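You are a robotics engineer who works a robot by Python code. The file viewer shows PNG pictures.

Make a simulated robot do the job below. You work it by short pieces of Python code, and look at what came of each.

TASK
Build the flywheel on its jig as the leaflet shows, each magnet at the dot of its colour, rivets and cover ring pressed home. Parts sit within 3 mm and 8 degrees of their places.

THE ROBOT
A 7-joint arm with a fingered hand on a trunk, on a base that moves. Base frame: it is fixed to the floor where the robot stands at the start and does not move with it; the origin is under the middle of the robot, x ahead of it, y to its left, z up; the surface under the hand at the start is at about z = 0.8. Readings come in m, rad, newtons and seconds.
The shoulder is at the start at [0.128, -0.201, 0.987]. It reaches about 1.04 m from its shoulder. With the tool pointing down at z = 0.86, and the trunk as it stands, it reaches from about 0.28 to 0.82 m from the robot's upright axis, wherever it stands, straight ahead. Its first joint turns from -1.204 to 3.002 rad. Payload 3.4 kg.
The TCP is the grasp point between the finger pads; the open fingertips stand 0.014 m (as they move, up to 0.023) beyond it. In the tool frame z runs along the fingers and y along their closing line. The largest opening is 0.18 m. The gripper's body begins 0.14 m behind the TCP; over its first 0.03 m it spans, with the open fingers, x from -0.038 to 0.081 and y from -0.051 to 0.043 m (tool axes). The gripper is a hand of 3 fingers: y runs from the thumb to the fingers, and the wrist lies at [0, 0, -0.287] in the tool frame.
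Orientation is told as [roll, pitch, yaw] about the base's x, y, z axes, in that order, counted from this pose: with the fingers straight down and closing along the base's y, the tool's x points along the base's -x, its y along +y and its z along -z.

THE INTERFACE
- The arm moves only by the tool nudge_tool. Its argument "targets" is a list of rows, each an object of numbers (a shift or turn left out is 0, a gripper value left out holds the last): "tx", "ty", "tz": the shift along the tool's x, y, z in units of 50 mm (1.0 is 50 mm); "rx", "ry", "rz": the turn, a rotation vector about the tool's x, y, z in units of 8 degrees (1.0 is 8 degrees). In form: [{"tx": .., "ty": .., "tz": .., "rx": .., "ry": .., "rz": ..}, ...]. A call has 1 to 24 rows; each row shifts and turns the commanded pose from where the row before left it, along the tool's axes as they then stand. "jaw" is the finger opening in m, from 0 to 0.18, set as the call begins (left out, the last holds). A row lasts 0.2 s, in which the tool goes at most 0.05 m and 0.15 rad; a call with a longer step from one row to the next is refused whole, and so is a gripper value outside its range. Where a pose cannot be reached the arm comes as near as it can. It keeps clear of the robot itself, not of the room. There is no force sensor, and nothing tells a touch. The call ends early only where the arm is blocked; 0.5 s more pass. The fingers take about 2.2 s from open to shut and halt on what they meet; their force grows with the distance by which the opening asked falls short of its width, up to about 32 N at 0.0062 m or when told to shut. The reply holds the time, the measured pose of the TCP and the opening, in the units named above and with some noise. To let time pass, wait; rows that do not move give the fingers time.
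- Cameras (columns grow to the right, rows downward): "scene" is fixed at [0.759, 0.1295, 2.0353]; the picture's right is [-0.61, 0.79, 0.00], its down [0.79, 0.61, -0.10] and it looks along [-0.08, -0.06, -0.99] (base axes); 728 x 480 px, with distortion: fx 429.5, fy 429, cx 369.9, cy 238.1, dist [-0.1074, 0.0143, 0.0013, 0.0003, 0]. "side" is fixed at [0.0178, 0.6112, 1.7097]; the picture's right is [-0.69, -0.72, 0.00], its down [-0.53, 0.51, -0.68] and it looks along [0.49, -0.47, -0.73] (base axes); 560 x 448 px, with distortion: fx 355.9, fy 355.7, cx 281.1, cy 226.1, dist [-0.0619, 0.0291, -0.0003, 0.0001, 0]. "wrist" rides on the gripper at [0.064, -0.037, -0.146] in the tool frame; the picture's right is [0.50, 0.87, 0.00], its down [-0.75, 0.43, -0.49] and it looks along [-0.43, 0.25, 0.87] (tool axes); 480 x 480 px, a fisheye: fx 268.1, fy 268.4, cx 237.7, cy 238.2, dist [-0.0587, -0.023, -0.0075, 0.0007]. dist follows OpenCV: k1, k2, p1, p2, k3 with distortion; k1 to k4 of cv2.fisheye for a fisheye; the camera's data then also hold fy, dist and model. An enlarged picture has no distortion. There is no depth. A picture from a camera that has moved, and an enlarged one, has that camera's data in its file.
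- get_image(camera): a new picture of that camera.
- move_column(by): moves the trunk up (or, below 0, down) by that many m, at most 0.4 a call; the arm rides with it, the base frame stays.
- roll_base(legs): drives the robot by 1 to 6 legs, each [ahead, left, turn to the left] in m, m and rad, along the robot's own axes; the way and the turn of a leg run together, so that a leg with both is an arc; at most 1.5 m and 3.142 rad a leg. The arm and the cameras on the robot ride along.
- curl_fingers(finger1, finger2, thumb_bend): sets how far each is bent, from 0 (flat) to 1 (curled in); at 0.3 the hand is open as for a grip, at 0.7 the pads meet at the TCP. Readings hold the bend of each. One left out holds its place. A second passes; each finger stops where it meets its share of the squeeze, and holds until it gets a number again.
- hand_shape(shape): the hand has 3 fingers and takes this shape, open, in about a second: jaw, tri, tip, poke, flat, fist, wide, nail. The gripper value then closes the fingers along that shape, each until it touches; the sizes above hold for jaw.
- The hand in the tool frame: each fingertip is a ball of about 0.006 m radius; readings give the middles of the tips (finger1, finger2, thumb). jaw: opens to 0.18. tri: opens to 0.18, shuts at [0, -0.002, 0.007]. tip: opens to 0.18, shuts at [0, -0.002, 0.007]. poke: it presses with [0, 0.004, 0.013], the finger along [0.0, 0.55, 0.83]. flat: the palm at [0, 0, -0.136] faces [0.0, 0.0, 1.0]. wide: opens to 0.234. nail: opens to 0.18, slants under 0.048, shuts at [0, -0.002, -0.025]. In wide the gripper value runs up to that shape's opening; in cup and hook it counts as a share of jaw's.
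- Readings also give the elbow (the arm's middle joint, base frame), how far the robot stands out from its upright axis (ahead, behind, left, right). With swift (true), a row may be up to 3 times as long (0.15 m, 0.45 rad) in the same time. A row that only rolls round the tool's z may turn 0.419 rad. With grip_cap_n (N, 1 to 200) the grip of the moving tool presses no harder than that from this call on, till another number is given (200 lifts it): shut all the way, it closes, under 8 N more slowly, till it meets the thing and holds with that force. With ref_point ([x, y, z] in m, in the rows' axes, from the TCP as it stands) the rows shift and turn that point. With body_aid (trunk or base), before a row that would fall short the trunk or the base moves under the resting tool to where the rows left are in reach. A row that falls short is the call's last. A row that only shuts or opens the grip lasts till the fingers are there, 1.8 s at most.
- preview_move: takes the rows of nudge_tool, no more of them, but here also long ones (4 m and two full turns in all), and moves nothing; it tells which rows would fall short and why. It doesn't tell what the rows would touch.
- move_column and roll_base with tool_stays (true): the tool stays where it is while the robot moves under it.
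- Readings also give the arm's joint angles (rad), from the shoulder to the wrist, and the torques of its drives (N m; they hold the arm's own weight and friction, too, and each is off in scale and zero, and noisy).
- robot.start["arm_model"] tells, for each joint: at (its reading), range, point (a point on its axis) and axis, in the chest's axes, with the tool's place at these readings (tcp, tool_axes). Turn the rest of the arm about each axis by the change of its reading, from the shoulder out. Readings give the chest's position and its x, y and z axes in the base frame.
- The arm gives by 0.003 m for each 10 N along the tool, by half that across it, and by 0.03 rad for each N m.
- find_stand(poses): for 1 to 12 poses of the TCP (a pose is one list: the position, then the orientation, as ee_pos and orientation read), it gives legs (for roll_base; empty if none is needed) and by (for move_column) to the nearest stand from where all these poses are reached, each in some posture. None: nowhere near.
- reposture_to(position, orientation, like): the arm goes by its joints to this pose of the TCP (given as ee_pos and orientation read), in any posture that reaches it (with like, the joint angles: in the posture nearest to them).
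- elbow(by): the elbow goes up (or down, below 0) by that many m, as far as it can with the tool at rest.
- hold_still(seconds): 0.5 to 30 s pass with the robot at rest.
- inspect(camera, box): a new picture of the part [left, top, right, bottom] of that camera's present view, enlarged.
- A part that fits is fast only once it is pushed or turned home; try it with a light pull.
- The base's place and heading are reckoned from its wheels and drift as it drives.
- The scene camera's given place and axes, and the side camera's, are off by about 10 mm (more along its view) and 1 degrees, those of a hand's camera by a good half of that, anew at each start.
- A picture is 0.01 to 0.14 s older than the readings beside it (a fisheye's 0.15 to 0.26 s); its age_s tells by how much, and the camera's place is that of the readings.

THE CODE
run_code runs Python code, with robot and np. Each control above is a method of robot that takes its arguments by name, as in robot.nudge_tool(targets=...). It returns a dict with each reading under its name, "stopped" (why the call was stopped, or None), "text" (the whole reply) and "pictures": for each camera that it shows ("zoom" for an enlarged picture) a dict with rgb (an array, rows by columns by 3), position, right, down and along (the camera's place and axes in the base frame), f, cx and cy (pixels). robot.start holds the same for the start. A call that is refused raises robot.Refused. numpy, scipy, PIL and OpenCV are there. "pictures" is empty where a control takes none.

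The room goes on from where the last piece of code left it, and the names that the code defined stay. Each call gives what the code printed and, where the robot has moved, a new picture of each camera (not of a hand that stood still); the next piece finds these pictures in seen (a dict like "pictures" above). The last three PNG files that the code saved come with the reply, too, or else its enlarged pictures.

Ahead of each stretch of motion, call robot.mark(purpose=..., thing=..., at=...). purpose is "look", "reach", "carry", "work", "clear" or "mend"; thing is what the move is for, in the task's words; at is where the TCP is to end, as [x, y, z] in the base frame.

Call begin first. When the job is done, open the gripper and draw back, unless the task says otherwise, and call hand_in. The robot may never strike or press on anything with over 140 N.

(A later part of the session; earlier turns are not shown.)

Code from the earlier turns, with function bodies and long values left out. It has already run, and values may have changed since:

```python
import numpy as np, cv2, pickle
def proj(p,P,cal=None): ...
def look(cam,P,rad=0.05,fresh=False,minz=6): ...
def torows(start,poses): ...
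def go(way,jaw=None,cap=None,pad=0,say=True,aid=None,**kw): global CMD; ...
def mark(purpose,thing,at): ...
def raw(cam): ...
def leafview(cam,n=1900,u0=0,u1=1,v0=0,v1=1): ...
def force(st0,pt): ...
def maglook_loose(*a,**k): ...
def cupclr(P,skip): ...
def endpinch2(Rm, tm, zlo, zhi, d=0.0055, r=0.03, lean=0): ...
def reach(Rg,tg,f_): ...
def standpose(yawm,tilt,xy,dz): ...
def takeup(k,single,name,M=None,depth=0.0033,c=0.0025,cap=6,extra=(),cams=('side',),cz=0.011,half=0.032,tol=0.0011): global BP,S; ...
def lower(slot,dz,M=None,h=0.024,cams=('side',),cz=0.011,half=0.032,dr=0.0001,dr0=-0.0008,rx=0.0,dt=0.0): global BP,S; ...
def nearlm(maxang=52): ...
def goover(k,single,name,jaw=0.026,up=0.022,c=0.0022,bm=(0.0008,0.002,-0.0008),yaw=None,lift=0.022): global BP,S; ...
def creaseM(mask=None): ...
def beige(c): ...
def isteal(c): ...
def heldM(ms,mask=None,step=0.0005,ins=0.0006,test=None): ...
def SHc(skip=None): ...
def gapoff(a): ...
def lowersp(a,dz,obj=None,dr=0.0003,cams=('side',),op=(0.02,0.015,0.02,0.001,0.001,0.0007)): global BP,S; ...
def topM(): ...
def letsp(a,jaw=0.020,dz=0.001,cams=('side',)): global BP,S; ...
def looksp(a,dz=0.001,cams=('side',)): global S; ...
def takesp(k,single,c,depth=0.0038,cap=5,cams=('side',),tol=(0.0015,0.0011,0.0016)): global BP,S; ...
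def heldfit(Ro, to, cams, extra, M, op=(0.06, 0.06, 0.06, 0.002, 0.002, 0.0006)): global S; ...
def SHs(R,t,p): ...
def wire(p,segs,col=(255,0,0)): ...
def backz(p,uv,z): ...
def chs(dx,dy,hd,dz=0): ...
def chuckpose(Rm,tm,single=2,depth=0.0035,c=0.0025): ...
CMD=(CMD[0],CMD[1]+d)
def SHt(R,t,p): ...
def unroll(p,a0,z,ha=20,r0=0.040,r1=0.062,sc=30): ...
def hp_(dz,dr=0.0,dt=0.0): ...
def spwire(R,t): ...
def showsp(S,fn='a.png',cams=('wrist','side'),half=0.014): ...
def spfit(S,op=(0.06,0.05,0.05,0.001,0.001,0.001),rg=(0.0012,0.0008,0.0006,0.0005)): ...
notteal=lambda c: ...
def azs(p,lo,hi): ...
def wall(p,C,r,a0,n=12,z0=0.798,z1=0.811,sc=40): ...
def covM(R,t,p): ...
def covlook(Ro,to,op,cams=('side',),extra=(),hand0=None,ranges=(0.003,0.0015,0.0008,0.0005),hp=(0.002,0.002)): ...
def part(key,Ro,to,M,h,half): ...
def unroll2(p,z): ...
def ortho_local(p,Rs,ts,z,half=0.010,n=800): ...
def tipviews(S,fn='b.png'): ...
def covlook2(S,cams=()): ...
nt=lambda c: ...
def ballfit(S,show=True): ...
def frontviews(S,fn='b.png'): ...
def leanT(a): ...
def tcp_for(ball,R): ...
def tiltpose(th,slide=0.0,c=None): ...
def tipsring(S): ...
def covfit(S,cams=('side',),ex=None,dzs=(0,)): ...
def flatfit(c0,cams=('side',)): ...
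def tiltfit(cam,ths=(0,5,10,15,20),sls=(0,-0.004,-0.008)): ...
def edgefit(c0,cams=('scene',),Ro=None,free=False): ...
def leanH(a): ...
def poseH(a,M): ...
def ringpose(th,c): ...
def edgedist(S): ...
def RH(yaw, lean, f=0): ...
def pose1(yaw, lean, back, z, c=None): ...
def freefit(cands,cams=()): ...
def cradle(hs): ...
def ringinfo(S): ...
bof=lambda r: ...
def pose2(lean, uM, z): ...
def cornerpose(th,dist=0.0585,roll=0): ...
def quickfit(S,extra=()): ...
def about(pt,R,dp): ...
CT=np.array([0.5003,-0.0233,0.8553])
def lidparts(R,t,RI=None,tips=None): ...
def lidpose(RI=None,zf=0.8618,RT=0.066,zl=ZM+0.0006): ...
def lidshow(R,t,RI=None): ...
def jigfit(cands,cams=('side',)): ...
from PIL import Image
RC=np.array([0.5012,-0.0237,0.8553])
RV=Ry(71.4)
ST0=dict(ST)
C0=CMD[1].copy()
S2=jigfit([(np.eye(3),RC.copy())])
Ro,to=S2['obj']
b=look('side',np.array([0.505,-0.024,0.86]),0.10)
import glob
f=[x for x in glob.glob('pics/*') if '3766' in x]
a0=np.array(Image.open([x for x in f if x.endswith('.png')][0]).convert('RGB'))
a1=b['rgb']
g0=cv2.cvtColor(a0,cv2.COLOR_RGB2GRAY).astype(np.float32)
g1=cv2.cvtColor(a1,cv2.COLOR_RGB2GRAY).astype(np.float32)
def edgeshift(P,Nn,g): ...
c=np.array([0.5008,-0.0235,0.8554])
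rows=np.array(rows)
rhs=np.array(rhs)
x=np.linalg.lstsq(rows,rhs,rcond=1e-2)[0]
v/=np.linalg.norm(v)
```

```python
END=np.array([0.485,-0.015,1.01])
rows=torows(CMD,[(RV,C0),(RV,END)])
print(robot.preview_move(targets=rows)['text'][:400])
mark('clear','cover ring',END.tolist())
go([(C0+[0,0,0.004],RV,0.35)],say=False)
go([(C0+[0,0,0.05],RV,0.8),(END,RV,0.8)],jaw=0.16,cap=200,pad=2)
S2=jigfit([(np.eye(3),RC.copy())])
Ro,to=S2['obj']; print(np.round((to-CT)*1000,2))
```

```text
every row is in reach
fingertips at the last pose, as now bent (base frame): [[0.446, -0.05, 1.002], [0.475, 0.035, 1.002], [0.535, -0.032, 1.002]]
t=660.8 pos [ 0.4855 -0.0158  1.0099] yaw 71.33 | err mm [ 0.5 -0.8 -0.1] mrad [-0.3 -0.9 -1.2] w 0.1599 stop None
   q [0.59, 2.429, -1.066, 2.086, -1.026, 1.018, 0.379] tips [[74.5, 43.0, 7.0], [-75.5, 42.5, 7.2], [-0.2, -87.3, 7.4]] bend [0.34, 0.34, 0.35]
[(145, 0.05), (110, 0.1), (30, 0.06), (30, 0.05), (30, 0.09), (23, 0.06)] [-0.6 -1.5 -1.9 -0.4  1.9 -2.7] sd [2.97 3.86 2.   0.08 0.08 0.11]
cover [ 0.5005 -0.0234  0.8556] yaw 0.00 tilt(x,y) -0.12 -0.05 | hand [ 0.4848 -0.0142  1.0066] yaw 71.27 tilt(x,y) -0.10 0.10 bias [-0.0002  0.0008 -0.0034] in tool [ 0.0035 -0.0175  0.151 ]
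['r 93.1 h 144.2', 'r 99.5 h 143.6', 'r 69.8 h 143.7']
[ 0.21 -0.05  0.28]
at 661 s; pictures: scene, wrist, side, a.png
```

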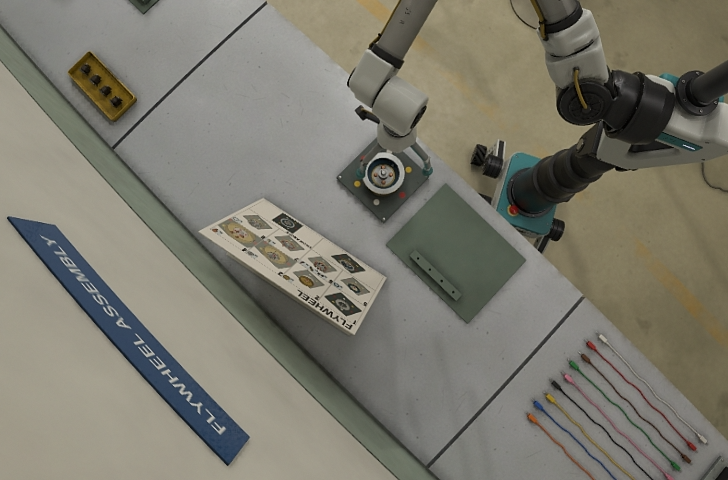

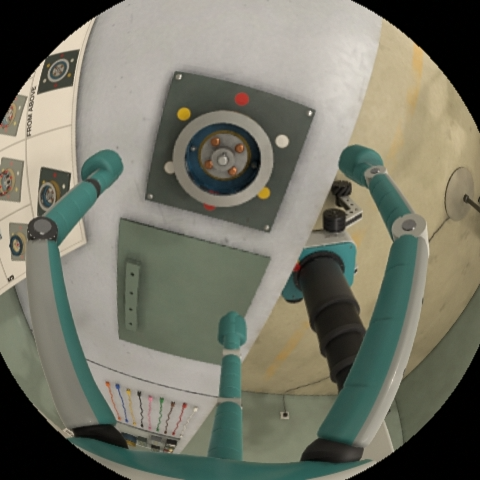

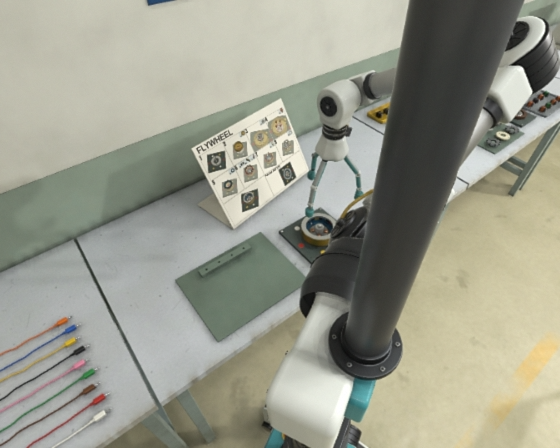

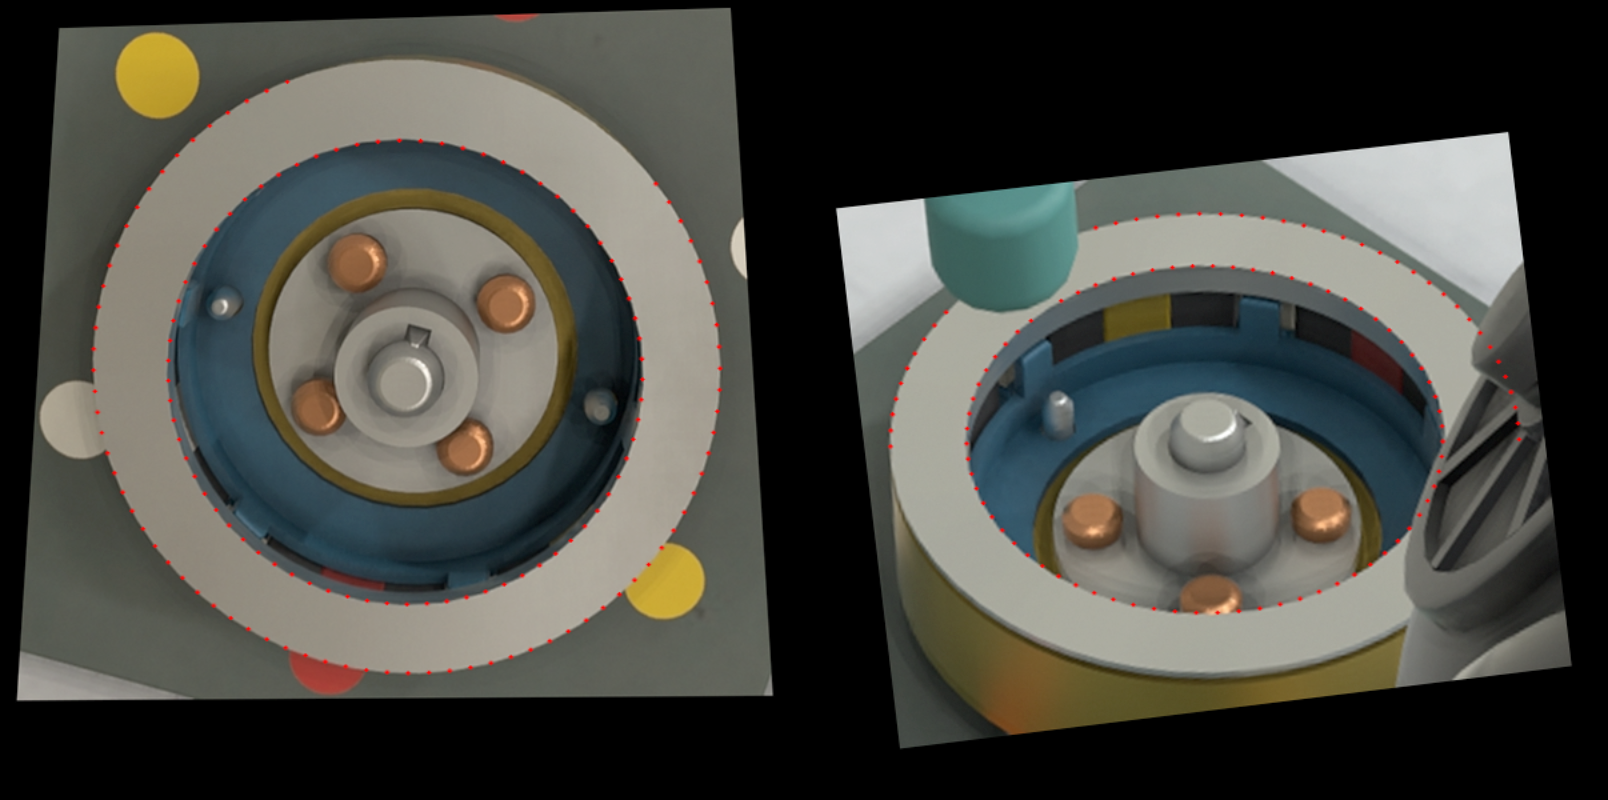

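```python
s0=robot.start['pictures']['scene']['rgb']; s1=raw('scene')['rgb']
Image.fromarray(np.concatenate([s0,s1],1)).save('c.png')
z=look('scene',np.array([0.5005,-0.0234,0.83]),0.13)
w=look('wrist',np.array([0.5005,-0.0234,0.83]),0.13)
c=leafview('side',n=520,u0=0.6,u1=0.92,v0=0.66,v1=1.0)
L=[z['rgb'],w['rgb'],c]; h=max(x.shape[0] for x in L)
Image.fromarray(np.concatenate([np.pad(x,((0,h-x.shape[0]),(0,0),(0,0))) for x in L],1)).save('z1.png')
```

```text
at 661 s; pictures: c.png, z1.png
```

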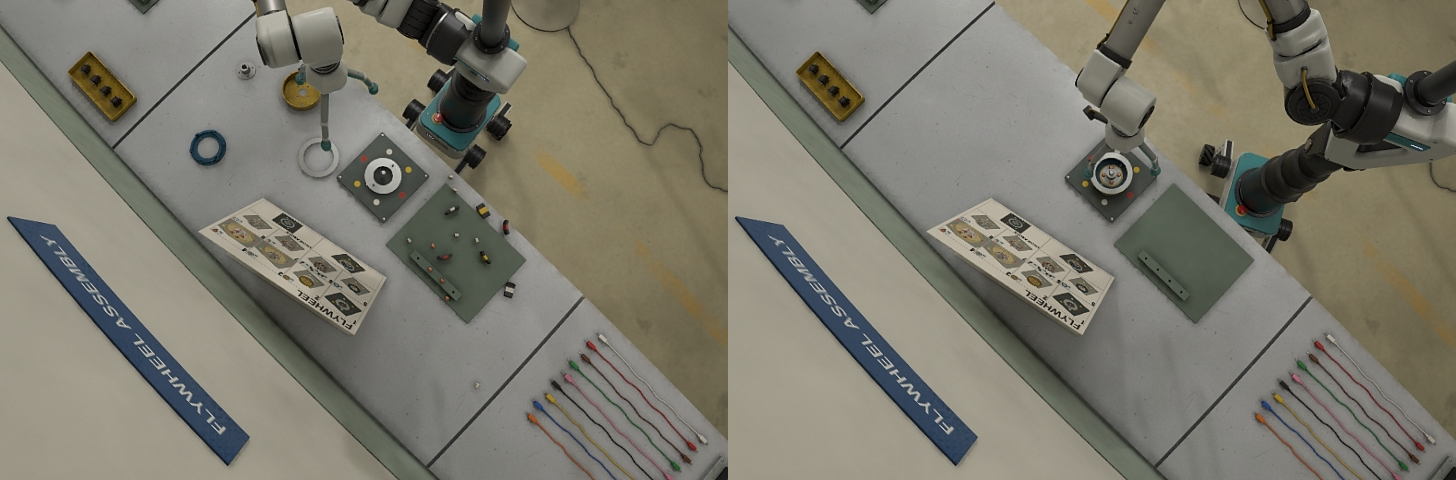

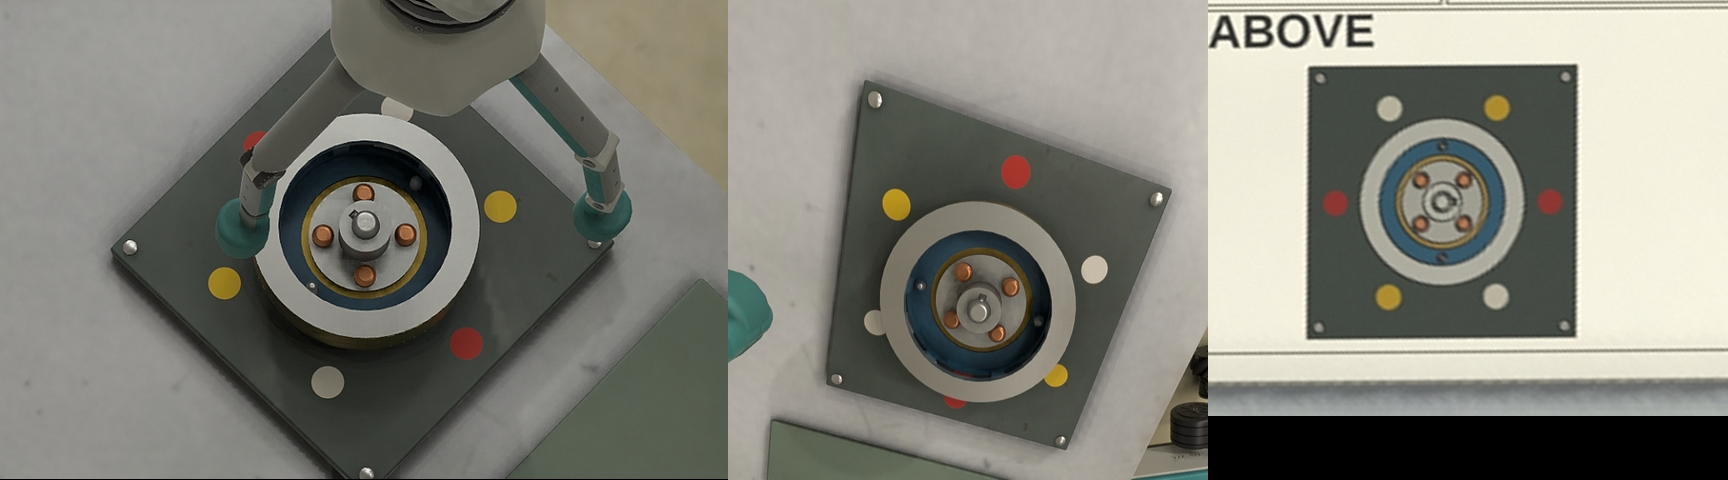

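Request:
hand_in()

```text
Handed in.
```

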